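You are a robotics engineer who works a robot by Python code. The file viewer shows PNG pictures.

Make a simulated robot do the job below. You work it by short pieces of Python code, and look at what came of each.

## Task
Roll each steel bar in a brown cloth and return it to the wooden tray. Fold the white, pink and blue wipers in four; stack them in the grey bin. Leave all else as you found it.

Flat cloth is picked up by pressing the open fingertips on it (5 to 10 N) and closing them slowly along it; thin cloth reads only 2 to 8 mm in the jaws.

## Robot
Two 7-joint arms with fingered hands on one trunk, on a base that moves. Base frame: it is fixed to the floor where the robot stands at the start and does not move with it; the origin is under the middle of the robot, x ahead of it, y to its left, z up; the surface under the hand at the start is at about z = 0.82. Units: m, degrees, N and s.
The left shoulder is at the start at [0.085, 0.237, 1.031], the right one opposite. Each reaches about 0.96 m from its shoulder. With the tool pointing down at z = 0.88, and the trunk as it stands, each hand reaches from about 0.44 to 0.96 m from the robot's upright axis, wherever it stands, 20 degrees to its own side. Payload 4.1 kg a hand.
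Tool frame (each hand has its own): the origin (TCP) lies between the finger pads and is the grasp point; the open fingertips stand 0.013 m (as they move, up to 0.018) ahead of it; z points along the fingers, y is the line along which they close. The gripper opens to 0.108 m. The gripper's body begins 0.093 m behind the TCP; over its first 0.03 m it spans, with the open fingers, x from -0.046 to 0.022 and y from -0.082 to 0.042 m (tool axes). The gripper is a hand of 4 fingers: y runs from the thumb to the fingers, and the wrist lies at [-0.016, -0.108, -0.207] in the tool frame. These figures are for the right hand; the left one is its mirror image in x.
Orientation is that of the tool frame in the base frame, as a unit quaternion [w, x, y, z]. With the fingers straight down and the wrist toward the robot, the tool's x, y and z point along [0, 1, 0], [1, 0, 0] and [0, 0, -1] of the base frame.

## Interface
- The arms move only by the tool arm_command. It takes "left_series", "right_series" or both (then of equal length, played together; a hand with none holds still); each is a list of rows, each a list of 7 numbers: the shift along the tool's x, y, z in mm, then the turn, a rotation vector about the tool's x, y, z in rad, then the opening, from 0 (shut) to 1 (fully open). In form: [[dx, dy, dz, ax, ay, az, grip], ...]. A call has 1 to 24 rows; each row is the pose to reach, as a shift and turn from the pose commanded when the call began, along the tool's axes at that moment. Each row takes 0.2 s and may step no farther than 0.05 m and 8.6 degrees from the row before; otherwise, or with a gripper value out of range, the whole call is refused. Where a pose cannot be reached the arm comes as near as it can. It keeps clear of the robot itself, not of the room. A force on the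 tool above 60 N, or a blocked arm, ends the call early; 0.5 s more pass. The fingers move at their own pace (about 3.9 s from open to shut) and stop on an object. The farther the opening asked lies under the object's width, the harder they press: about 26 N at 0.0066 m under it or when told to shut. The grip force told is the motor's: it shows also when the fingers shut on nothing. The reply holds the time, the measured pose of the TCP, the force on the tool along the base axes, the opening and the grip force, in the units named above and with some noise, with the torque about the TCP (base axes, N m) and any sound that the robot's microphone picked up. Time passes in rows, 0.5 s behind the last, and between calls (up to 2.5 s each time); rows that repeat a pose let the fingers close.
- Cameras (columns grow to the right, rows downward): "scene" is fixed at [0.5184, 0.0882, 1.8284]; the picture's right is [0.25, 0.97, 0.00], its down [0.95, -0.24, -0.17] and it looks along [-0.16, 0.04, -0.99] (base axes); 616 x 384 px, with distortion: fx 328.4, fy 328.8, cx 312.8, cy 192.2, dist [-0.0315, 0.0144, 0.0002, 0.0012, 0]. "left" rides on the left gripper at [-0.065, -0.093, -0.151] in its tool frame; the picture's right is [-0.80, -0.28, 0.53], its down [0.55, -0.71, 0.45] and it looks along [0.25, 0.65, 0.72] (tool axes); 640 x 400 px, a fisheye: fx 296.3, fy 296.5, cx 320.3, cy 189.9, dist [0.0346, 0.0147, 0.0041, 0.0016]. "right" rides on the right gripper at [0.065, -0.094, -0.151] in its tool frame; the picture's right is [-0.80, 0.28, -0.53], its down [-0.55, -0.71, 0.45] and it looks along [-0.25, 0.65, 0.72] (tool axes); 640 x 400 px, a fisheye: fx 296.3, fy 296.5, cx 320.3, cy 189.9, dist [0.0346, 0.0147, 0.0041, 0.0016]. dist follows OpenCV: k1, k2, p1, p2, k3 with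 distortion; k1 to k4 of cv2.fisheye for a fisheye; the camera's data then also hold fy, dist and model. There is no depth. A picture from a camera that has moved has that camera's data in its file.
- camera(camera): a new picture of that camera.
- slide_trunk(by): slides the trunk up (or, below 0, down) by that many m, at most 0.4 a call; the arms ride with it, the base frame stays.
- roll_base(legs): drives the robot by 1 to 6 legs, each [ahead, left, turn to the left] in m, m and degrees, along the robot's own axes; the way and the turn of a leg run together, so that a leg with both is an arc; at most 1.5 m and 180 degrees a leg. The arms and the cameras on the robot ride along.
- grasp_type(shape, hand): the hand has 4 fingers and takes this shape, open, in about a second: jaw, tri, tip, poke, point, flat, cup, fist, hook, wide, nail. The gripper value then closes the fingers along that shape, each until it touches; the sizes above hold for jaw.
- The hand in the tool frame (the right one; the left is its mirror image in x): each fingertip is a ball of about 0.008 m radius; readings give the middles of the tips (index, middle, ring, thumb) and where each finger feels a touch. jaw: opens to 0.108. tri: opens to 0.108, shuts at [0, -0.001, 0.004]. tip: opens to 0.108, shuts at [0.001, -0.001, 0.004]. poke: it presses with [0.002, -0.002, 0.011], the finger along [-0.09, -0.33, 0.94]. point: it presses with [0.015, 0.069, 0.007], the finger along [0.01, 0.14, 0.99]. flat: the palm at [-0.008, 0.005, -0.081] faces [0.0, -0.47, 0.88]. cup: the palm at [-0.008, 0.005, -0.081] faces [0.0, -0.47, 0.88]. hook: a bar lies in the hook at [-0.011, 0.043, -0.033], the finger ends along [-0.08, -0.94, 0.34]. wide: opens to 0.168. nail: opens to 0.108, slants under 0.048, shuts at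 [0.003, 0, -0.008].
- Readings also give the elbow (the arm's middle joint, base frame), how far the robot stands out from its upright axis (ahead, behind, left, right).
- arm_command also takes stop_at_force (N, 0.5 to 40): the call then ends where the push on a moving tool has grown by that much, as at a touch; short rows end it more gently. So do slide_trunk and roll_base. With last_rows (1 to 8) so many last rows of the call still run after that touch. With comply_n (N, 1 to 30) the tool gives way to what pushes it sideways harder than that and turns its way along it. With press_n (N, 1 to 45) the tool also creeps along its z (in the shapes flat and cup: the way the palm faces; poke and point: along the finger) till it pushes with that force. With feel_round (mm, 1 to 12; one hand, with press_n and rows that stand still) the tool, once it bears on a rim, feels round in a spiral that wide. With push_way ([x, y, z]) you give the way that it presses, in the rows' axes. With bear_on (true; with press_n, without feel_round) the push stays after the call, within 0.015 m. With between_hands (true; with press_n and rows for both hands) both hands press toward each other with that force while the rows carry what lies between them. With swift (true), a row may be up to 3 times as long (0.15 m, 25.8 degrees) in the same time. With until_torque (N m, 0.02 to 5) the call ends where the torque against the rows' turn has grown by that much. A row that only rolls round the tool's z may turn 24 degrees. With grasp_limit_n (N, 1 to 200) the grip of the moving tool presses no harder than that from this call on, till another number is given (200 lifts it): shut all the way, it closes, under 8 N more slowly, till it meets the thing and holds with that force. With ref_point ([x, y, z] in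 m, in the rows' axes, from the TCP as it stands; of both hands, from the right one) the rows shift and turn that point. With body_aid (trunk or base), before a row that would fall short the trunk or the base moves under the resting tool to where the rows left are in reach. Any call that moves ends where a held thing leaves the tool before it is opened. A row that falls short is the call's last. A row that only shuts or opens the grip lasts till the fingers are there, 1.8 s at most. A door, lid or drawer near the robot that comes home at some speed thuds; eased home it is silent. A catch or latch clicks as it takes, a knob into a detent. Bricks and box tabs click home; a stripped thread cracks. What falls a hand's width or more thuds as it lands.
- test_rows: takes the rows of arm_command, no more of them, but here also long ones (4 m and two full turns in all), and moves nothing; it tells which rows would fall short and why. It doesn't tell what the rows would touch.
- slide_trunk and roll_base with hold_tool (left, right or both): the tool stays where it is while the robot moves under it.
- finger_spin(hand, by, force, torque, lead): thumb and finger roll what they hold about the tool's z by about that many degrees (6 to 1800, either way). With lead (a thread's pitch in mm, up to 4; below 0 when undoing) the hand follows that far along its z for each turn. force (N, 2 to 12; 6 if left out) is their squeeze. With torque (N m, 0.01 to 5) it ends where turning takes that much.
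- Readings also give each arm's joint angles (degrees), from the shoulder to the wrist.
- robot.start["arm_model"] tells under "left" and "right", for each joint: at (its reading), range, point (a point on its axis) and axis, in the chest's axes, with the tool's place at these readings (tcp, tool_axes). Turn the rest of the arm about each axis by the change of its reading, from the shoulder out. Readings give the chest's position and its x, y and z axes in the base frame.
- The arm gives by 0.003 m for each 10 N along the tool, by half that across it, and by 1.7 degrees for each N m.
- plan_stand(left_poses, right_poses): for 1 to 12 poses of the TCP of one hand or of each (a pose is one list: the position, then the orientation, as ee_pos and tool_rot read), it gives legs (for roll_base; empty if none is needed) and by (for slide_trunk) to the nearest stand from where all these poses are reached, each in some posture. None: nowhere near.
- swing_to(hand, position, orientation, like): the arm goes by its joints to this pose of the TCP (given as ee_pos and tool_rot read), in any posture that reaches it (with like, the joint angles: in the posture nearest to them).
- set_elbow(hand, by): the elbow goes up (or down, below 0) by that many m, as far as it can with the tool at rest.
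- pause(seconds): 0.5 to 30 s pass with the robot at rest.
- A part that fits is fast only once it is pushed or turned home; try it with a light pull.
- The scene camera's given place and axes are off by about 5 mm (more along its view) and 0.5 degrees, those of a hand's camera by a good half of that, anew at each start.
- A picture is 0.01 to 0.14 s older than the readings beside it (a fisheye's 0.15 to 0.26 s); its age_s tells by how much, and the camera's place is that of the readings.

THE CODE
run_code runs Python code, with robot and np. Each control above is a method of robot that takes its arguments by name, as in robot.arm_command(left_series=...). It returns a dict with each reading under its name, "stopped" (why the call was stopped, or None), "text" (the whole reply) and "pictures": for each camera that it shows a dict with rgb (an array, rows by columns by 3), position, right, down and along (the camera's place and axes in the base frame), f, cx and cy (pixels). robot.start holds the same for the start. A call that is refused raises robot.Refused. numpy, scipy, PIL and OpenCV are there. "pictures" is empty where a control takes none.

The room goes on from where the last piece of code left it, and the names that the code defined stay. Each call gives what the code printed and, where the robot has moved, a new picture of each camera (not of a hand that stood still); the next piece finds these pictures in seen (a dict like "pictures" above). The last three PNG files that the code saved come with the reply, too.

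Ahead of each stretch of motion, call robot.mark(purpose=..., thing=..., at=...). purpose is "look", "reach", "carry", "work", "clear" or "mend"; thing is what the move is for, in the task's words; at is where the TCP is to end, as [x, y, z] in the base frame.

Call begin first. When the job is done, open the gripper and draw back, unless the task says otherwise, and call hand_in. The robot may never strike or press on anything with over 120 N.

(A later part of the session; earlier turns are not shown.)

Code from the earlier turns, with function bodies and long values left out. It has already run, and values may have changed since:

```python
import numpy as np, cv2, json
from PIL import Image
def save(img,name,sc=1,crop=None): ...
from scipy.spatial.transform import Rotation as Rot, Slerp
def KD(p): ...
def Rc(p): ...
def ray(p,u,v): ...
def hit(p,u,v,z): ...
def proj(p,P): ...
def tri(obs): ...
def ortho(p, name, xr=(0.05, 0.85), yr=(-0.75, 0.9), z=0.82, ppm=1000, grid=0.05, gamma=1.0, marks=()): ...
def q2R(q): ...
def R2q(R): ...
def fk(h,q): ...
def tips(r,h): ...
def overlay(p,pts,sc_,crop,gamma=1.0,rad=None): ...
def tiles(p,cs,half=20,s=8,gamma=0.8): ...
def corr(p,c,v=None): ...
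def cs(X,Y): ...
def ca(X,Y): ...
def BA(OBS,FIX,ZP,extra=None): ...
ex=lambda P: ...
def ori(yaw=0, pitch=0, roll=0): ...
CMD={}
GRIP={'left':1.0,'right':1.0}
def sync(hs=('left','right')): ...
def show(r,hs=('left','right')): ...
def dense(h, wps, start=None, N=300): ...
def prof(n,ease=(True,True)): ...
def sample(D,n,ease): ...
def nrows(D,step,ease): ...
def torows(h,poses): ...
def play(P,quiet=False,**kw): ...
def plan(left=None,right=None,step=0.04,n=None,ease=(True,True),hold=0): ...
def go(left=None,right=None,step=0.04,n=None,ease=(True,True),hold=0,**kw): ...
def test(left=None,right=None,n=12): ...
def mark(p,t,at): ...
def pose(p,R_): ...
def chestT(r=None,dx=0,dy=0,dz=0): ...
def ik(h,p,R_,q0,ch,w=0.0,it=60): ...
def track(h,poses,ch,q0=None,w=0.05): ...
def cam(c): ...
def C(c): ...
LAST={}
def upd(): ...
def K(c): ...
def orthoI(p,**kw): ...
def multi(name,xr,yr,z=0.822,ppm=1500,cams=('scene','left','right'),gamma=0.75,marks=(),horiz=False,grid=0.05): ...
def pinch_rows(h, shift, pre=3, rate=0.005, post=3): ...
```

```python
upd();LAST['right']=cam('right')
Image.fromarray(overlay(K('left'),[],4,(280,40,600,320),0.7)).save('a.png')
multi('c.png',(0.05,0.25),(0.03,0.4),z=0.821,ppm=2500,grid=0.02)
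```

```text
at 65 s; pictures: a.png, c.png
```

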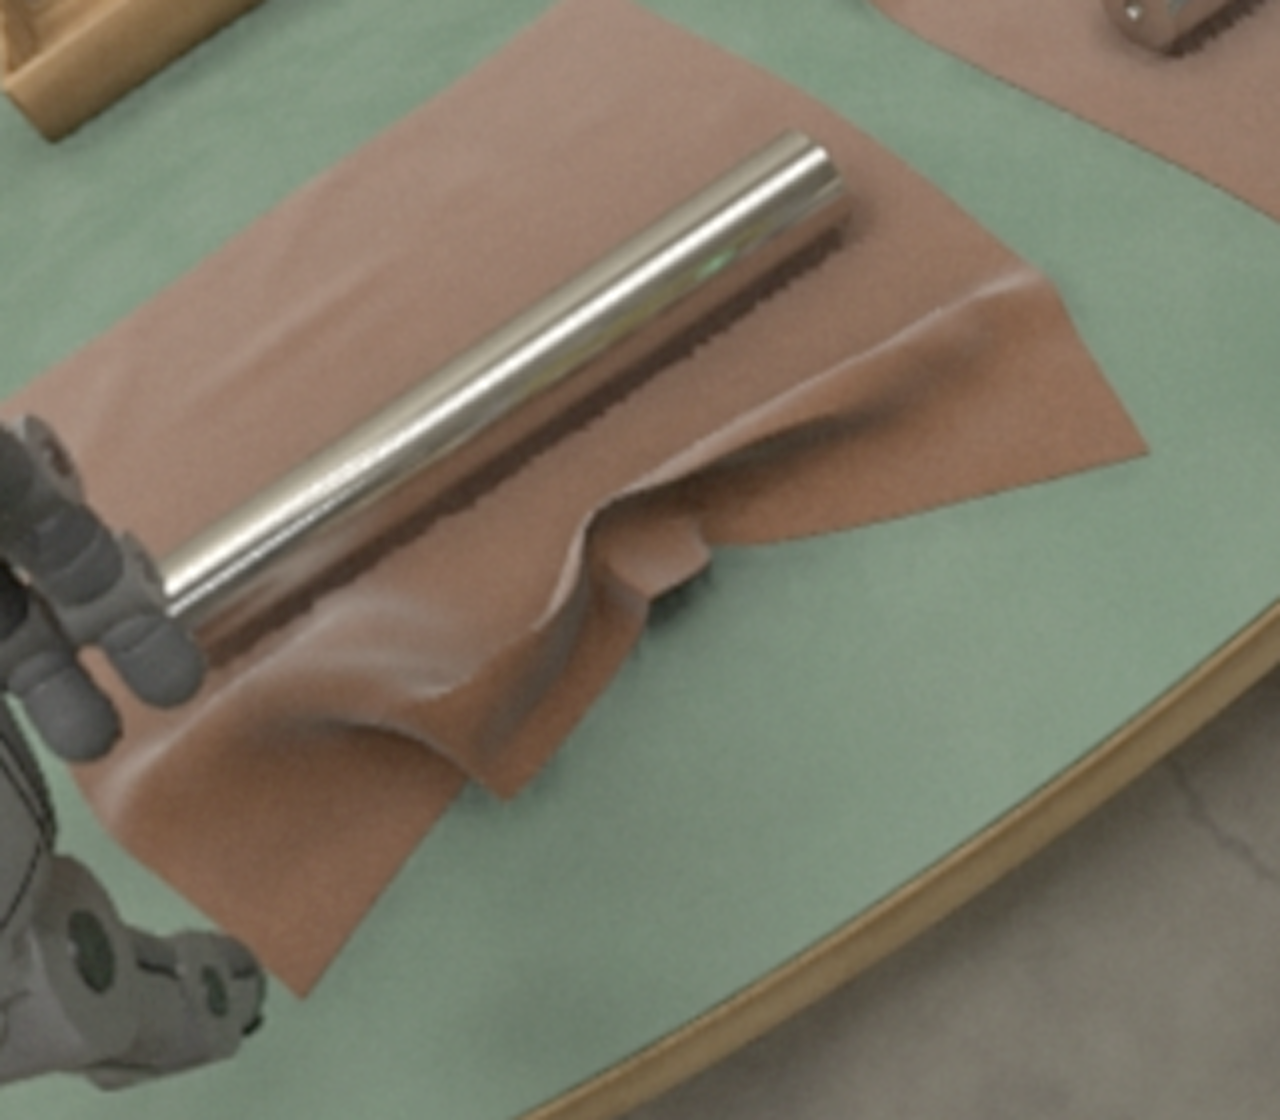

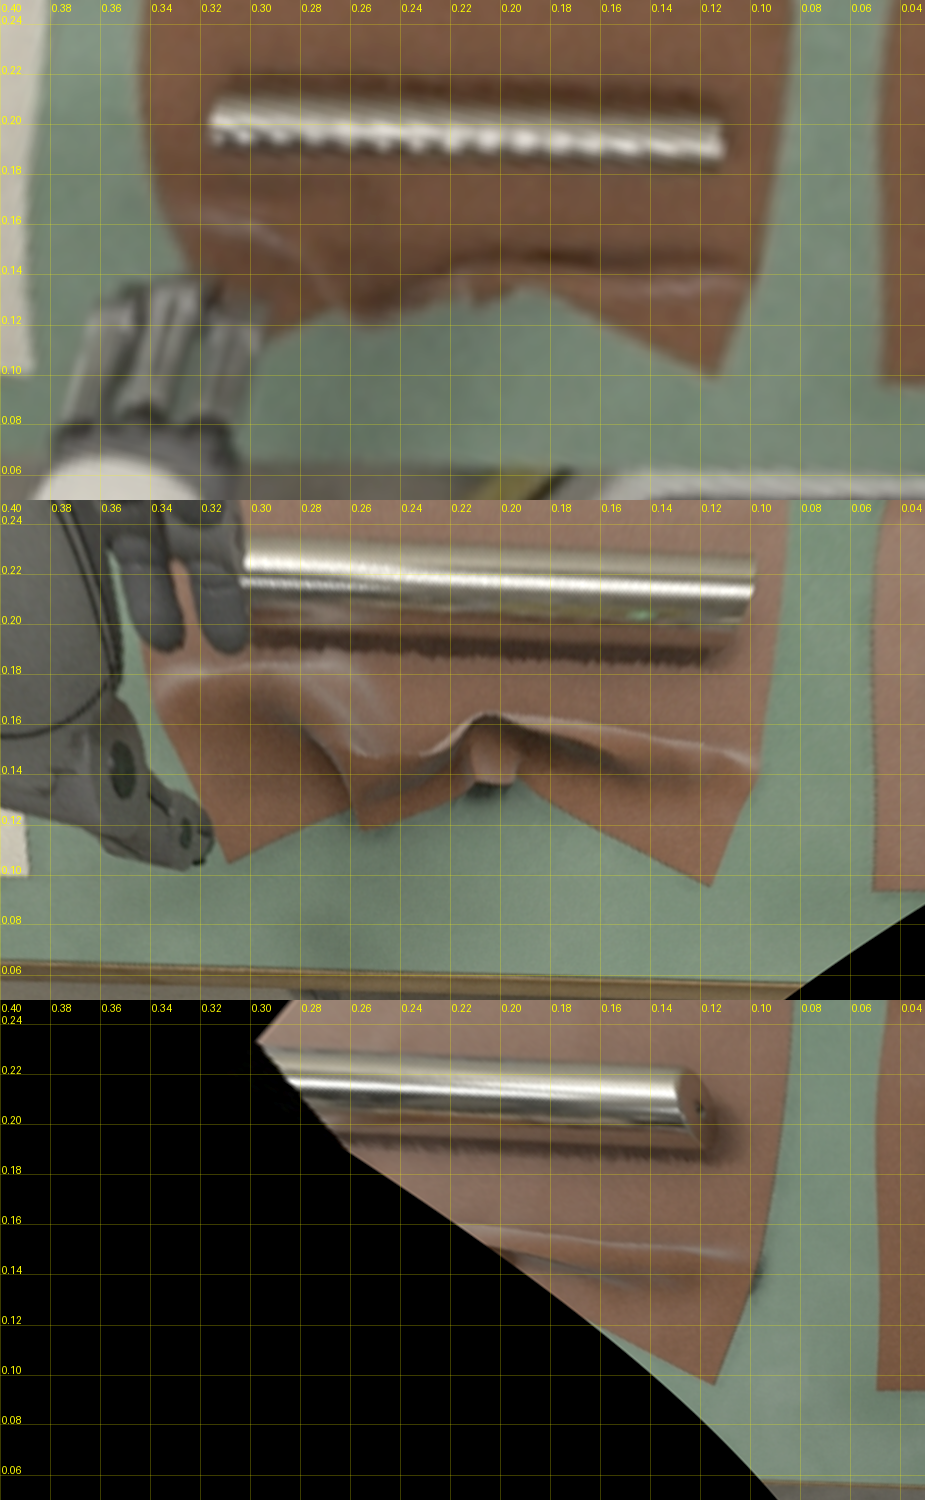

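```python
sync()
def u_(yaw): return np.array([np.cos(np.radians(yaw)),np.sin(np.radians(yaw)),0])
def corner_pose(c,yaw,w=0.042,inset=0.010,z=0.838,pitch=6.5):
    # thumb lands 'inset' inside the corner, the fingers farther along yaw
    return np.array([c[0],c[1],z])+u_(yaw)*(inset+w/2+0.008),ori(yaw,pitch),w/0.108
pl=corner_pose((0.105,0.308),-25); pr=corner_pose((0.096,0.115),25)
print(pl[0],pr[0])
up=lambda P,d:(P[0]+[0,0,d],P[1],P[2])
wl=[up(pl,0.03),up(pl,0.012)]; wr=[((0.135,0.06,0.885),ori(18,6),0.39),up(pr,0.032),up(pr,0.012)]
t=test(left=wl,right=wr)
if 'every row is in reach' in t['text']:
    mark('reach','brown cloth corners',pr[0])
    r=go(left=wl,right=wr,step=0.035)
    upd()
    multi('c.png',(0.05,0.25),(0.03,0.4),z=0.821,ppm=2500,grid=0.02,cams=('left','right'),marks=list(tips(r,'left'))+list(tips(r,'right')))
```

```text
[0.140346   0.29151789 0.838     ] [0.131346   0.13148211 0.838     ]
every row is in reach
left fingertips at the last pose, as now bent (base frame): [[0.164, 0.27, 0.849], [0.171, 0.288, 0.85], [0.179, 0.304, 0.853], [0.116, 0.305, 0.844]]
right fingertips at the last pose, as now bent (base frame): [[0.151, 0.15, 0.848], [0.159, 0.132, 0.849], [0.167, 0.117, 0.853], [0.109, 0.118, 0.844]]
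t 68.2 stopped: None | base [-0.4643, 0.0669, -0.4] chest z 1.0236
  left [0.1407, 0.2915, 0.8505] yaw/pitch/roll [-25.    6.6  -0. ] F [0.0, 0.4, 1.8] T [-0.11, 0.13, 0.07] w 0.0416 gf 0.0 elb [-0.175, 0.629, 0.97] q [46.6, 70.1, -42.3, 132.1, 53.3, -66.6, 47.9]
  right [0.1318, 0.1302, 0.8499] yaw/pitch/roll [25.   6.6  0. ] F [0.5, 0.6, -0.3] T [0.09, 0.18, -0.13] w 0.0396 gf 0.0 elb [-0.006, -0.273, 1.054] q [84.8, 37.2, -66.4, 104.0, -125.4, 72.5, -117.9]
  * left joints allow a turn about the tool's z of [220.0, -110.0]
  * right joints allow a turn about the tool's z of [310.0, -30.0]
at 68 s; pictures: scene, right, left, c.png
```

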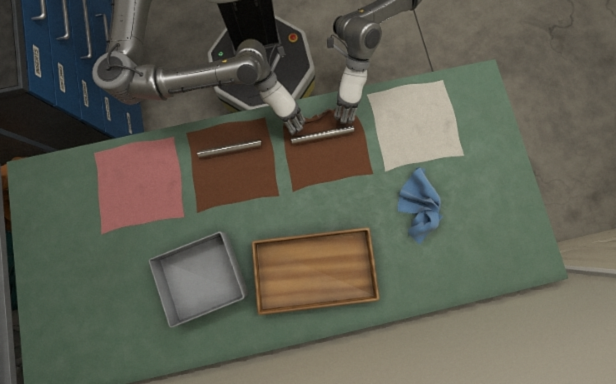

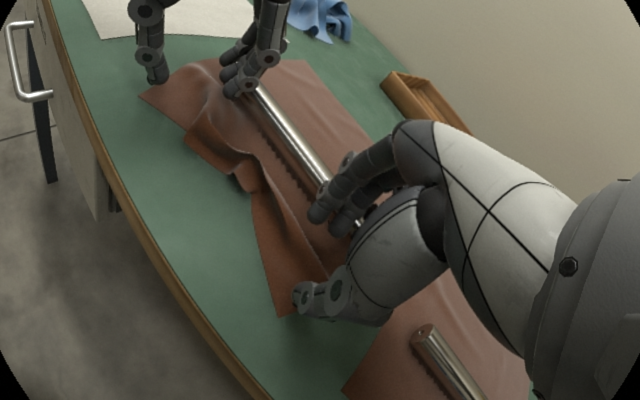

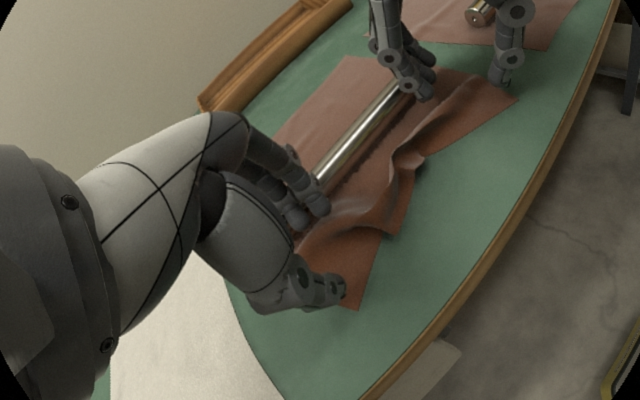

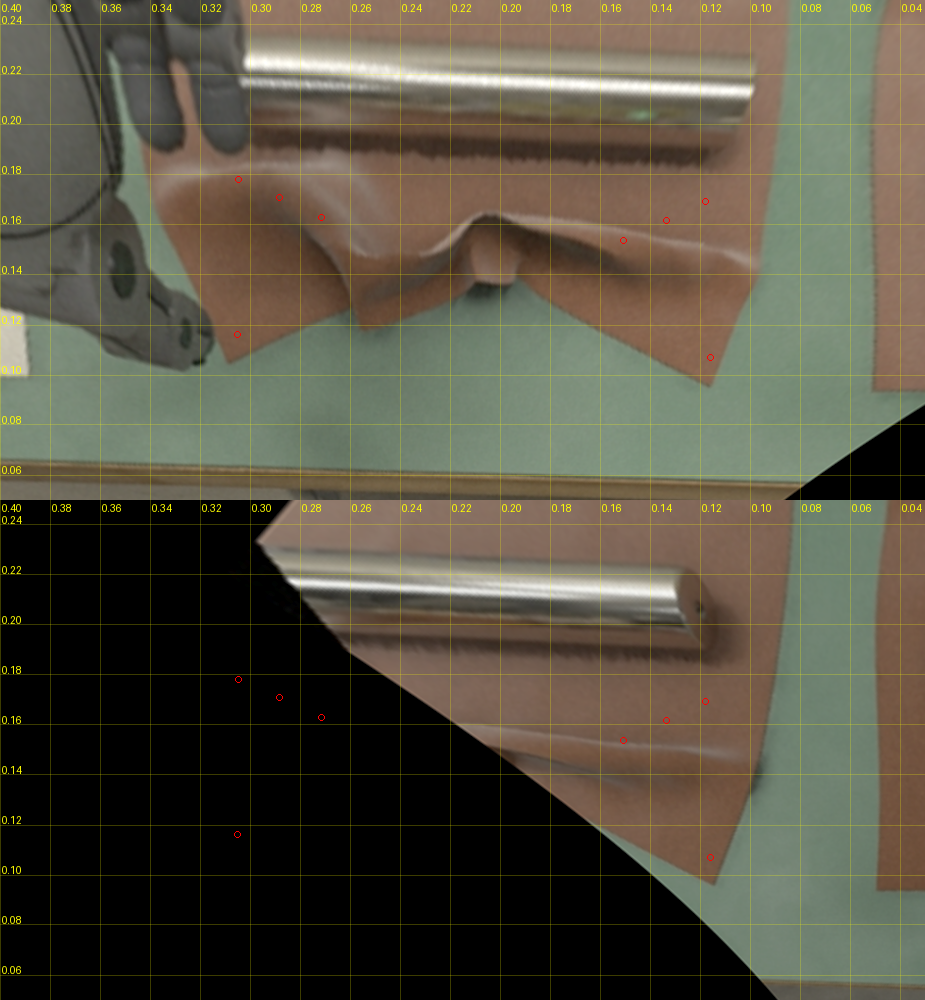

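```python
def sync_load(hs,F=7):
    sync(hs)
    for h in hs: CMD[h]=(CMD[h][0]+[0,0,-0.0003*F],CMD[h][1])
def pinch(hs,shift=0.012,dpitch=2.5,press=8,rate=0.0038,pre=3,sink=0.002):
    P={}
    w0=max(GRIP[h] for h in hs)*0.108; n=int(np.ceil((w0-0.0145)/rate))
    for h in hs:
        p,R_=CMD[h]; g0=GRIP[h]; u=R_[:,1]*[1,1,0]; u/=np.linalg.norm(u); ax=np.cross(u,[0,0,1.])
        ws=list(np.linspace(g0*0.108,0.0145,n+1)[1:])+[0,0,0]
        rows=[(p,R_,g0)]*pre
        for i,w in enumerate(ws):
            s=(i+1)/len(ws); rows.append((p+u*shift*s-[0,0,sink*s],Rot.from_rotvec(ax*np.radians(dpitch*s)).as_matrix()@R_,w/0.108))
        P[h]=rows+[rows[-1]]*2
    r=play(P,press_n=press); sync_load(hs,press-1)
    for h in hs: print(h,r[h+'_fingertips'])
    return r
r=go(left=[pl],right=[pr],n=2,quiet=True)
mark('work','brown cloth corners',pr[0]+u_(25)*0.012)
r=pinch(('left','right'),pre=4)
```

```text
t 73.1 stopped: None | base [-0.4642, 0.0669, -0.4] chest z 1.0238
  left [0.153, 0.2855, 0.8304] yaw/pitch/roll [-25.2   9.8   0. ] F [1.4, 2.1, 9.8] T [-0.13, 0.15, -0.02] w 0.007 gf 25.9 elb [-0.176, 0.624, 0.946] q [43.2, 67.4, -43.1, 130.2, 46.6, -63.1, 47.8]
  right [0.1434, 0.136, 0.8304] yaw/pitch/roll [25.1  9.3 -0.1] F [-0.5, -1.8, 9.3] T [0.19, 0.01, -0.16] w 0.0085 gf 26.5 elb [-0.005, -0.27, 1.039] q [83.0, 36.1, -67.8, 103.2, -130.5, 69.9, -116.5]
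  * left_mean force [-0.05, 1.65, 8.45]
  * right_mean force [-1.96, -1.21, 8.18]
  * right_touch [[0.0121, 0.0119, 0.0121], None, None, None]
  * left joints allow a turn about the tool's z of [220.0, -110.0]
  * right joints allow a turn about the tool's z of [310.0, -30.0]
left [[-0.0101, 0.0123, 0.0037], [0.0095, 0.0091, 0.0023], [0.0279, 0.0079, 0.0], [-0.0029, 0.0004, -0.0013]]
right [[0.0078, 0.0123, 0.0031], [-0.0092, 0.0092, 0.0024], [-0.0268, 0.0079, 0.0004], [0.0032, -0.002, -0.0004]]
at 73 s; pictures: scene, right, left
```

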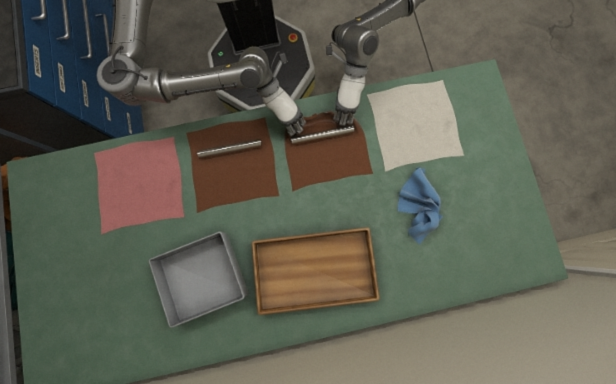

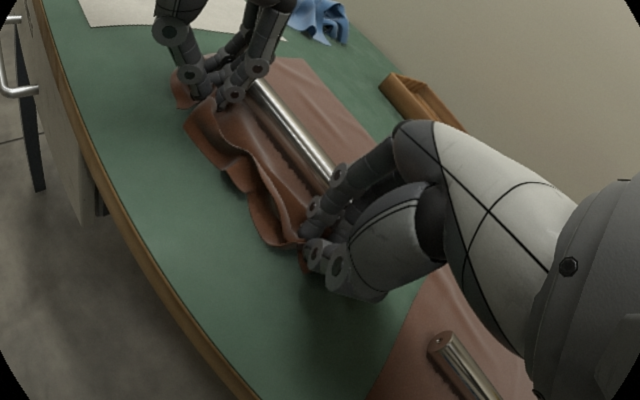

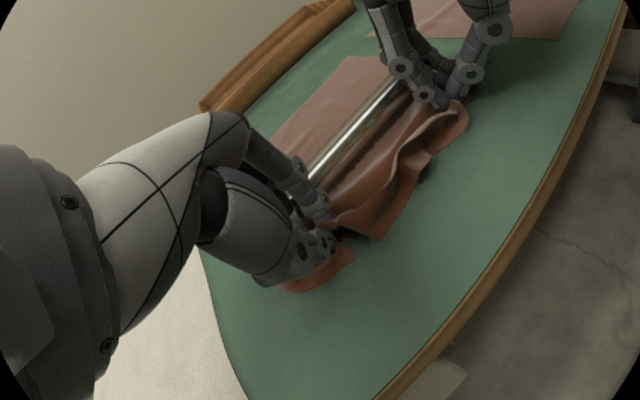

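```python
mark('work','brown cloth edge over the bar',(0.16,0.318,0.878))
r=go(left=[((0.150,0.30,0.855),ori(-25,7)),((0.163,0.318,0.880),ori(-25,4))],right=[((0.141,0.126,0.855),ori(25,7)),((0.155,0.116,0.880),ori(25,4))],step=0.015)
print(r['left_fingertips'],r['right_fingertips'])
```

```text
t 76.0 stopped: stopped in row 6 (right hand): the held thing left the tool; the commanded pose is now the measured one | base [-0.4643, 0.0669, -0.4] chest z 1.0236
  left [0.1634, 0.3174, 0.8771] yaw/pitch/roll [-25.    3.3  -0.3] F [0.8, -0.1, 0.2] T [-0.04, 0.1, -0.04] w 0.0017 gf 25.4 elb [-0.167, 0.629, 0.997] q [51.7, 71.7, -41.0, 125.9, 64.2, -68.0, 41.3]
  right [0.1555, 0.1164, 0.8772] yaw/pitch/roll [25.   3.5  0.2] F [-1.4, 1.2, -1.3] T [-0.11, -0.31, -0.21] w 0.0 gf 26.3 elb [-0.009, -0.279, 1.072] q [87.0, 38.8, -65.4, 97.7, -117.7, 71.4, -125.5]
  * left joints allow a turn about the tool's z of [210.0, -120.0]
  * right joints allow a turn about the tool's z of [350.0, -30.0]
  * stopped in row 6 (right hand) the held thing left the tool; the commanded pose is now the measured one
[[-0.0112, 0.0133, 0.0051], [0.0109, 0.008, 0.0033], [0.0282, 0.0055, -0.0004], [-0.003, 0.0022, 0.0005]] [[0.0145, 0.005, 0.0027], [-0.0099, -0.0004, 0.0005], [-0.0269, 0.0016, 0.0], [0.0051, 0.0133, -0.005]]
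at 76 s; pictures: scene, right, left
```

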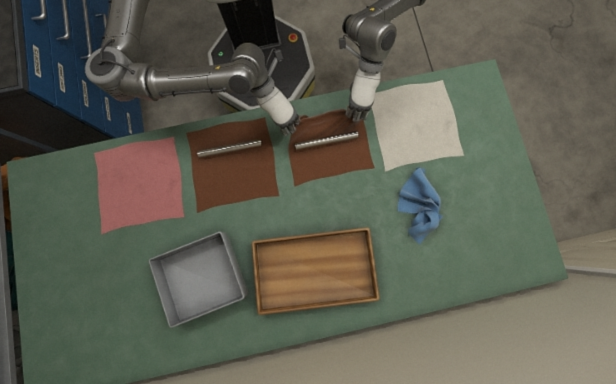

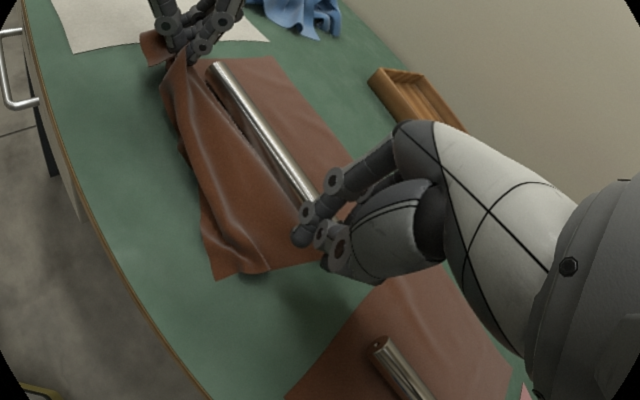

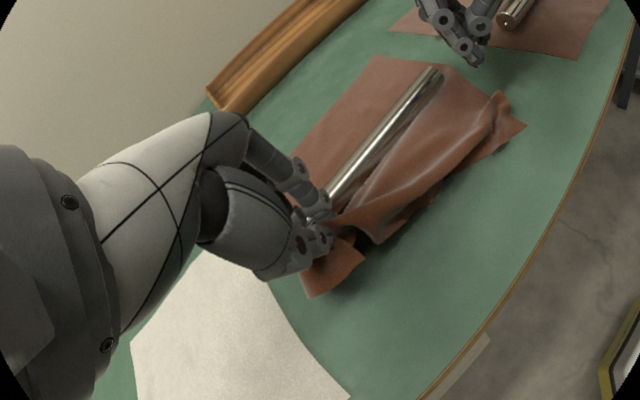

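```python
upd()
Image.fromarray(overlay(K('left'),[],4,(270,30,560,320),0.7)).save('a.png')
Image.fromarray(overlay(K('right'),[],4,(120,10,400,300),0.7)).save('b.png')
multi('c.png',(0.06,0.38),(0.03,0.4),z=0.821,ppm=1600,grid=0.02,horiz=True,marks=list(tips(r,'left'))+list(tips(r,'right')))
```

```text
at 76 s; pictures: a.png, b.png, c.png
```

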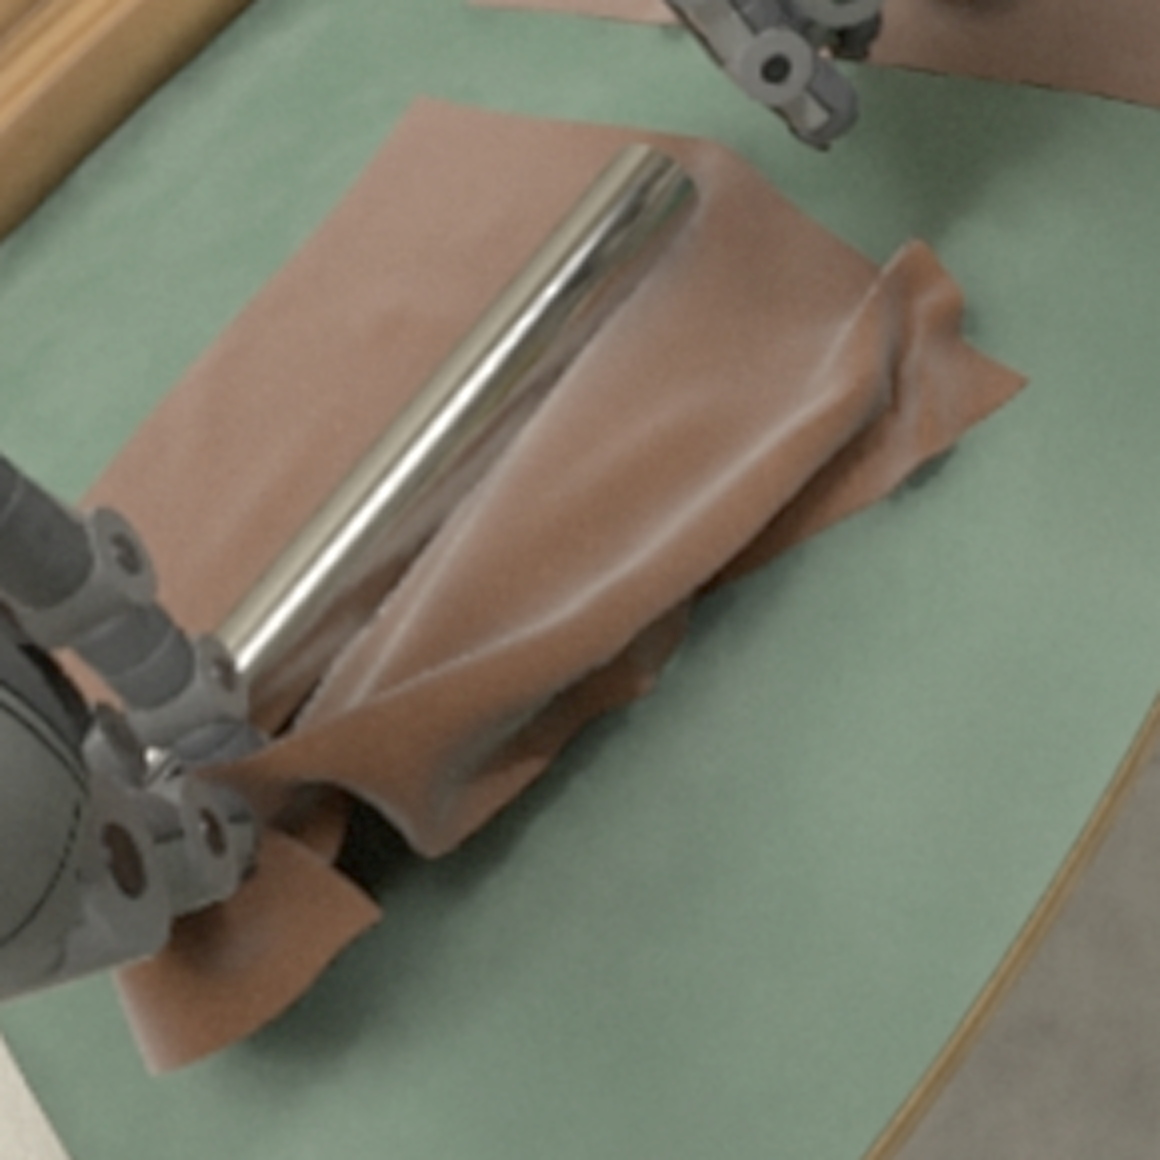

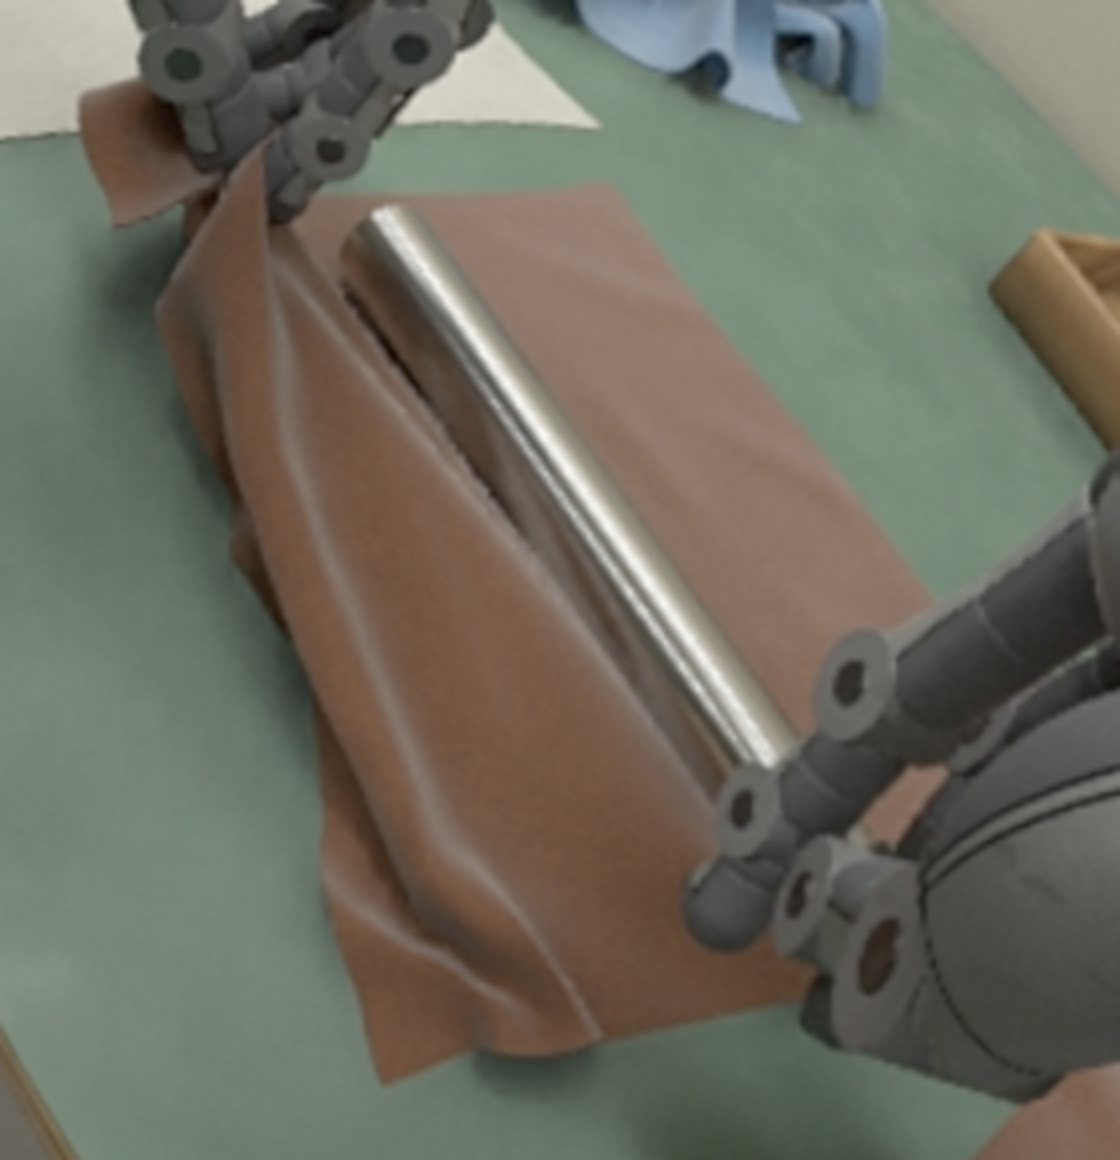

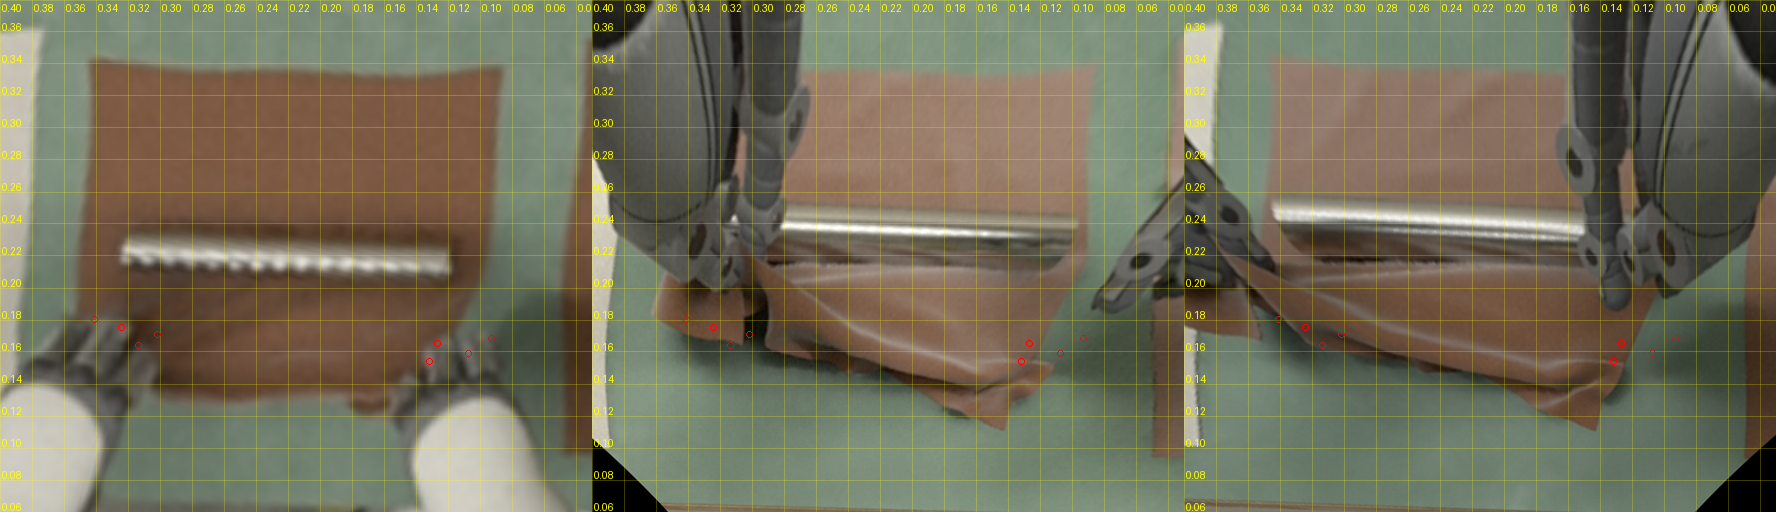

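```python
sync()
mark('mend','brown cloth corners',(0.145,0.322,0.838))
r=go(left=[((0.150,0.320,0.858),),((0.143,0.322,0.839),ori(-25,7))],right=[((0.137,0.145,0.872),ori(24,7),0.28)],n=5,quiet=True)
r=go(left=[((0.134,0.326,0.839),None,0.30)],n=4,hold=1,quiet=True)
r=go(left=[((0.130,0.326,0.872),None,0.28)],n=4)
```

```text
t 80.5 stopped: None | base [-0.4643, 0.0669, -0.4] chest z 1.0236
  left [0.1301, 0.3263, 0.8724] yaw/pitch/roll [-25.    6.8   0.2] F [1.3, 0.7, 0.5] T [-0.01, 0.24, -0.19] w 0.0298 gf 0.1 elb [-0.205, 0.65, 0.998] q [44.6, 76.7, -38.0, 133.4, 59.2, -63.7, 45.1]
  * left joints allow a turn about the tool's z of [220.0, -120.0]
at 81 s; pictures: scene, right, left
```

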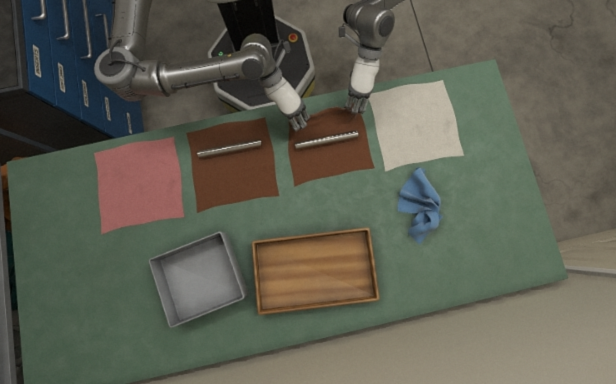

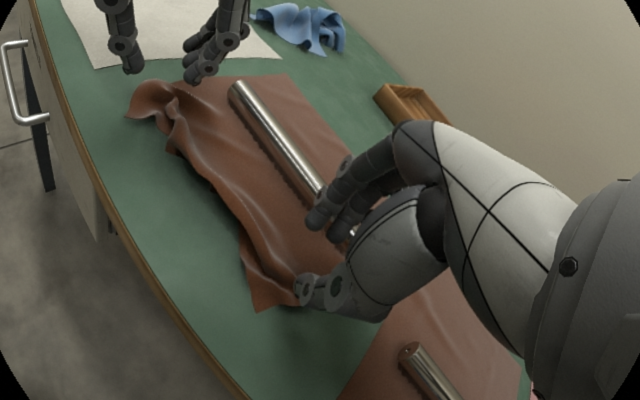

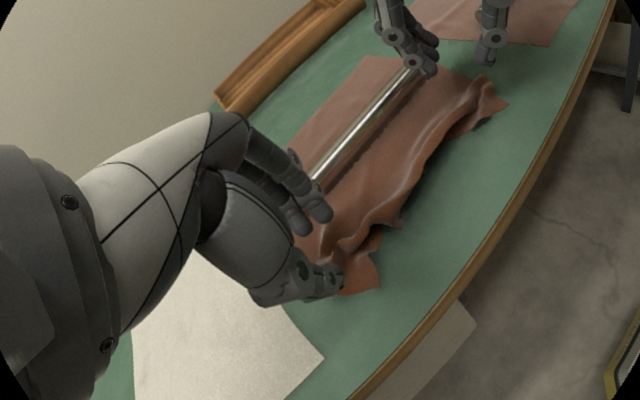

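```python
upd()
Image.fromarray(np.hstack([overlay(K('left'),[],4,(290,50,530,320),0.7),overlay(K('right'),[],4,(110,50,350,320),0.7)])).save('a.png')
multi('c.png',(0.06,0.26),(0.06,0.4),z=0.822,ppm=2500,grid=0.02,cams=('left','right'))
print(tri([(K('left'),379,287),(K('right'),125,116)]),tri([(K('left'),508,104),(K('right'),257,313)]))
```

```text
(array([0.10493484, 0.32337439, 0.82316589]), [0.0001, 0.0001]) (array([0.10253547, 0.13749331, 0.82215132]), [0.0008, 0.0008])
at 81 s; pictures: a.png, c.png
```

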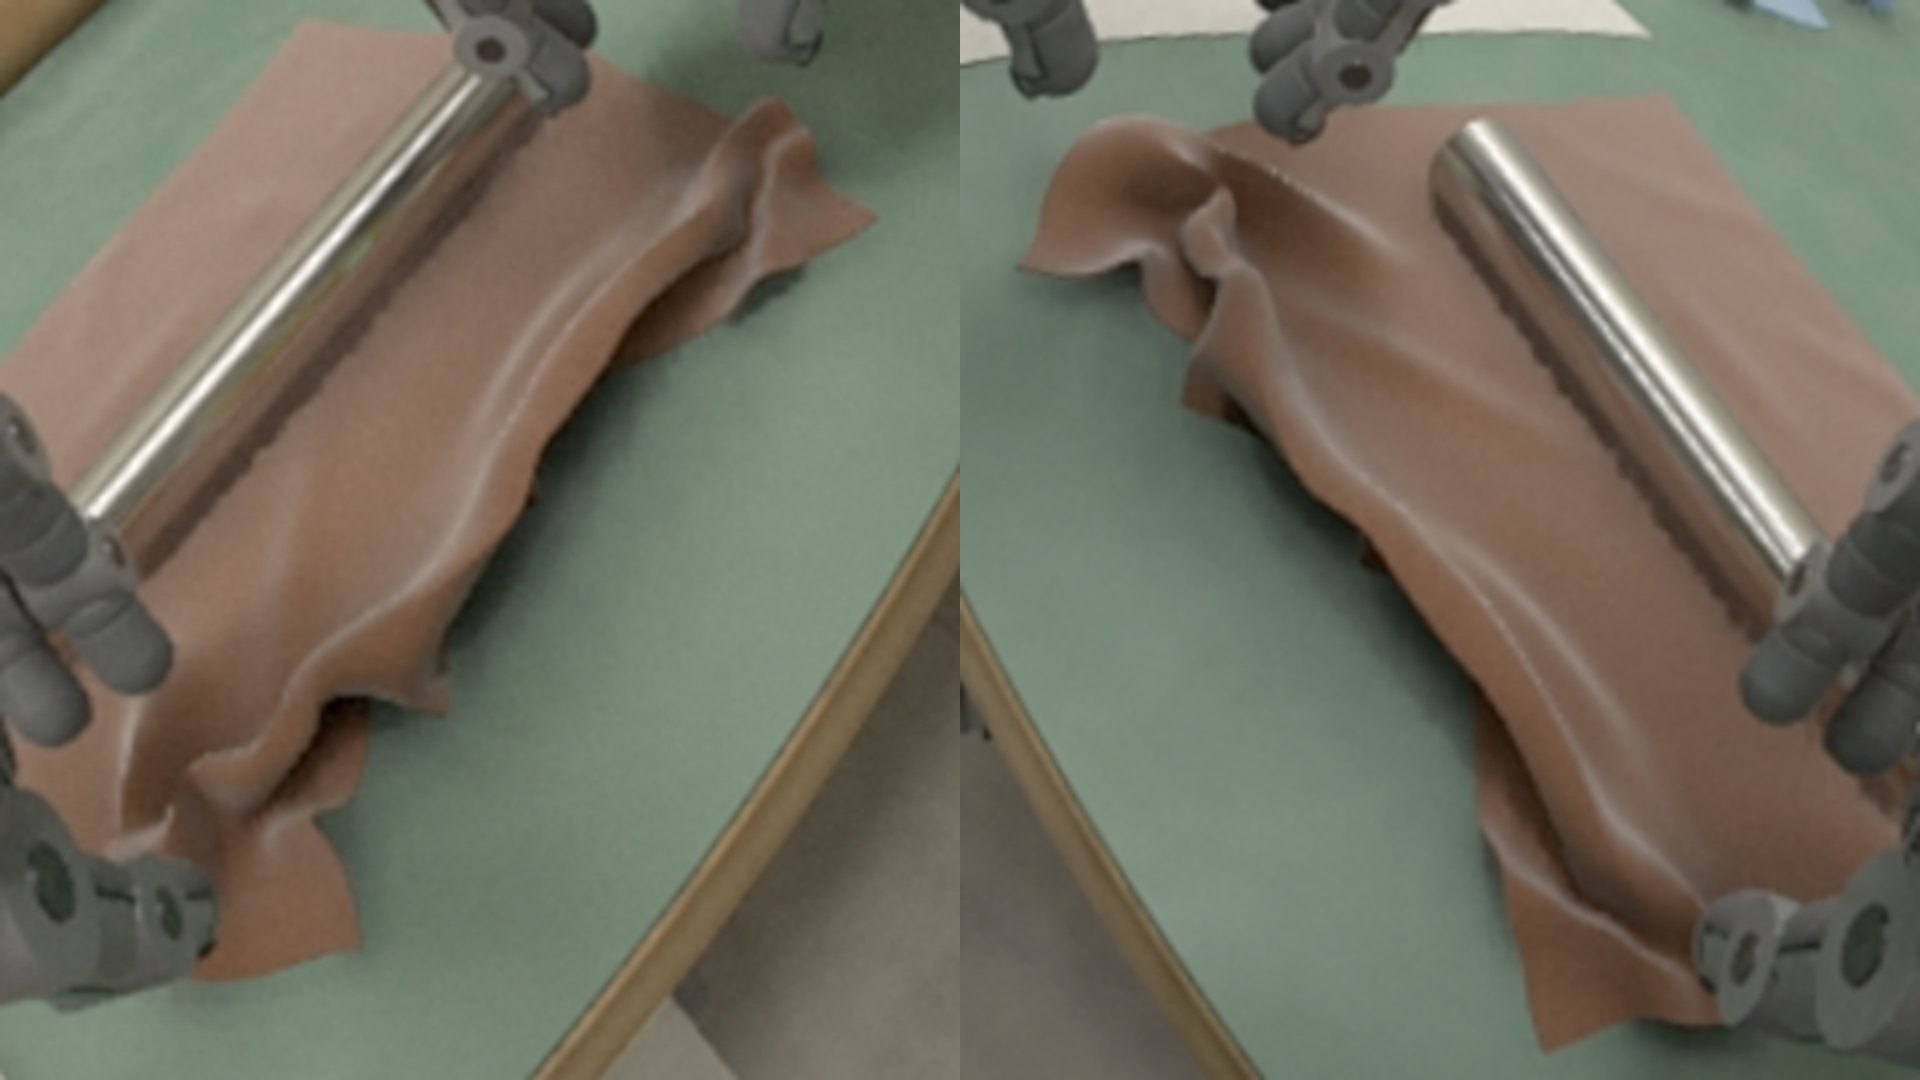

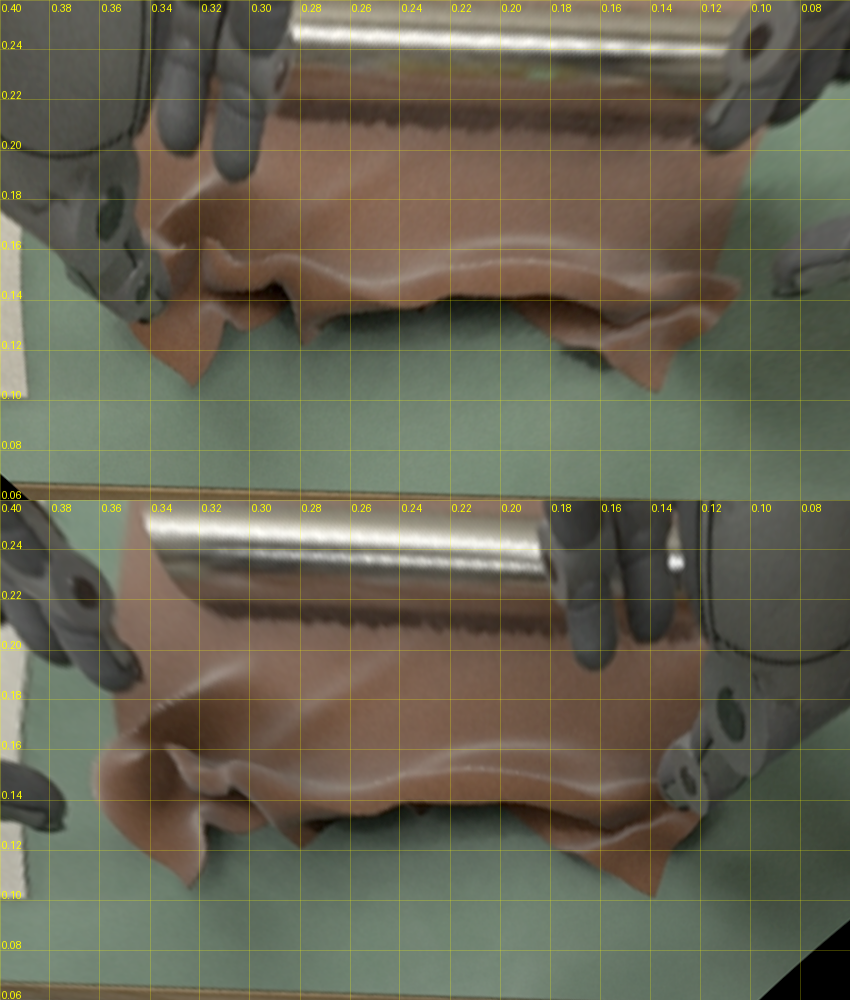

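```python
sync()
def thumb_pose(c,yaw,w=0.030,pitch=10,zs=0.821,dz=0):
    R_=ori(yaw,pitch); t=R_@np.array([0,-(w/2+0.0106),0.0127])
    return np.array([c[0],c[1],zs+dz])-t,R_,w/0.108
pl=thumb_pose((0.117,0.326),-28,dz=0.002); pr=thumb_pose((0.114,0.140),28,dz=0.002)
mark('mend','brown cloth corners',pr[0])
r=go(left=[up(pl,0.018),pl],right=[up(pr,0.018),pr],n=5,quiet=True)
pl2=thumb_pose((0.098,0.348),-32,dz=0.002); pr2=thumb_pose((0.092,0.113),32,dz=0.002)
P=plan(left=[pl2],right=[pr2],n=7)
for h in P: P[h]=[(CMD[h][0],CMD[h][1],GRIP[h])]*4+P[h]
r=play(P,press_n=7); sync_load(('left','right'),6)
```

```text
t 84.6 stopped: None | base [-0.4642, 0.0669, -0.4] chest z 1.0238
  left [0.1188, 0.3333, 0.8366] yaw/pitch/roll [-32.1  10.6  -0.3] F [3.1, -2.2, 10.1] T [-0.24, -0.01, 0.0] w 0.0298 gf 0.0 elb [-0.239, 0.664, 0.986] q [35.3, 79.2, -37.0, 133.3, 57.2, -50.7, 37.1]
  right [0.1131, 0.1274, 0.8369] yaw/pitch/roll [31.4 10.6  0.1] F [3.7, 4.5, 13.5] T [-0.15, 0.41, -0.05] w 0.0292 gf 0.1 elb [-0.013, -0.295, 1.046] q [82.9, 40.2, -68.2, 109.9, -129.3, 66.2, -118.2]
  * left_touch [None, None, None, [-0.0034, -0.0232, 0.0128]]
  * right_touch [None, None, None, [0.0029, -0.0236, 0.0127]]
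  * left joints allow a turn about the tool's z of [210.0, -120.0]
  * right joints allow a turn about the tool's z of [320.0, -30.0]
at 85 s; pictures: scene, right, left
```

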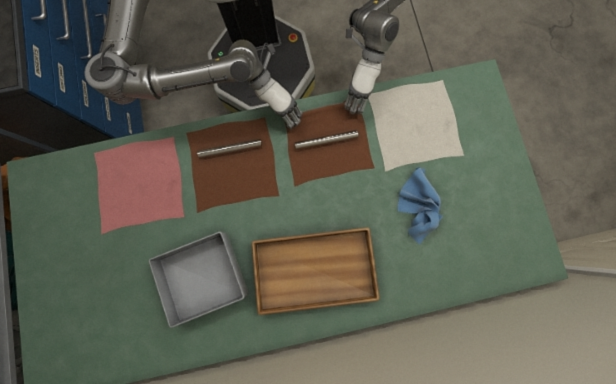

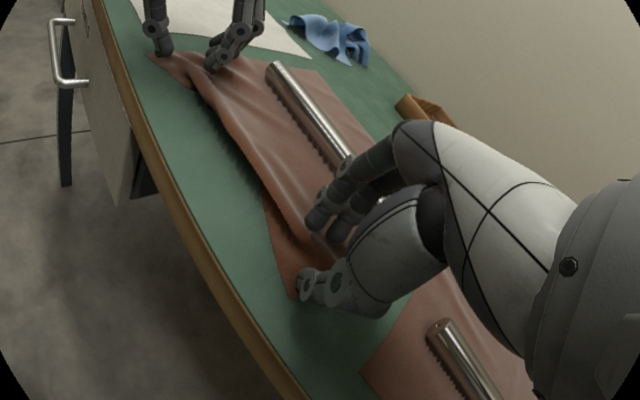

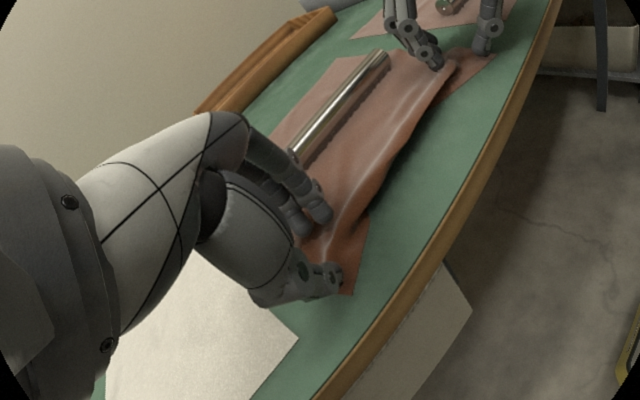

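```python
upd()
Image.fromarray(np.hstack([overlay(K('left'),[],4,(280,30,520,320),0.7),overlay(K('right'),[],4,(130,30,370,320),0.7)])).save('a.png')
multi('c.png',(0.06,0.26),(0.06,0.4),z=0.822,ppm=2500,grid=0.02,marks=list(tips(r,'left'))+list(tips(r,'right')))
```

```text
at 85 s; pictures: a.png, c.png
```

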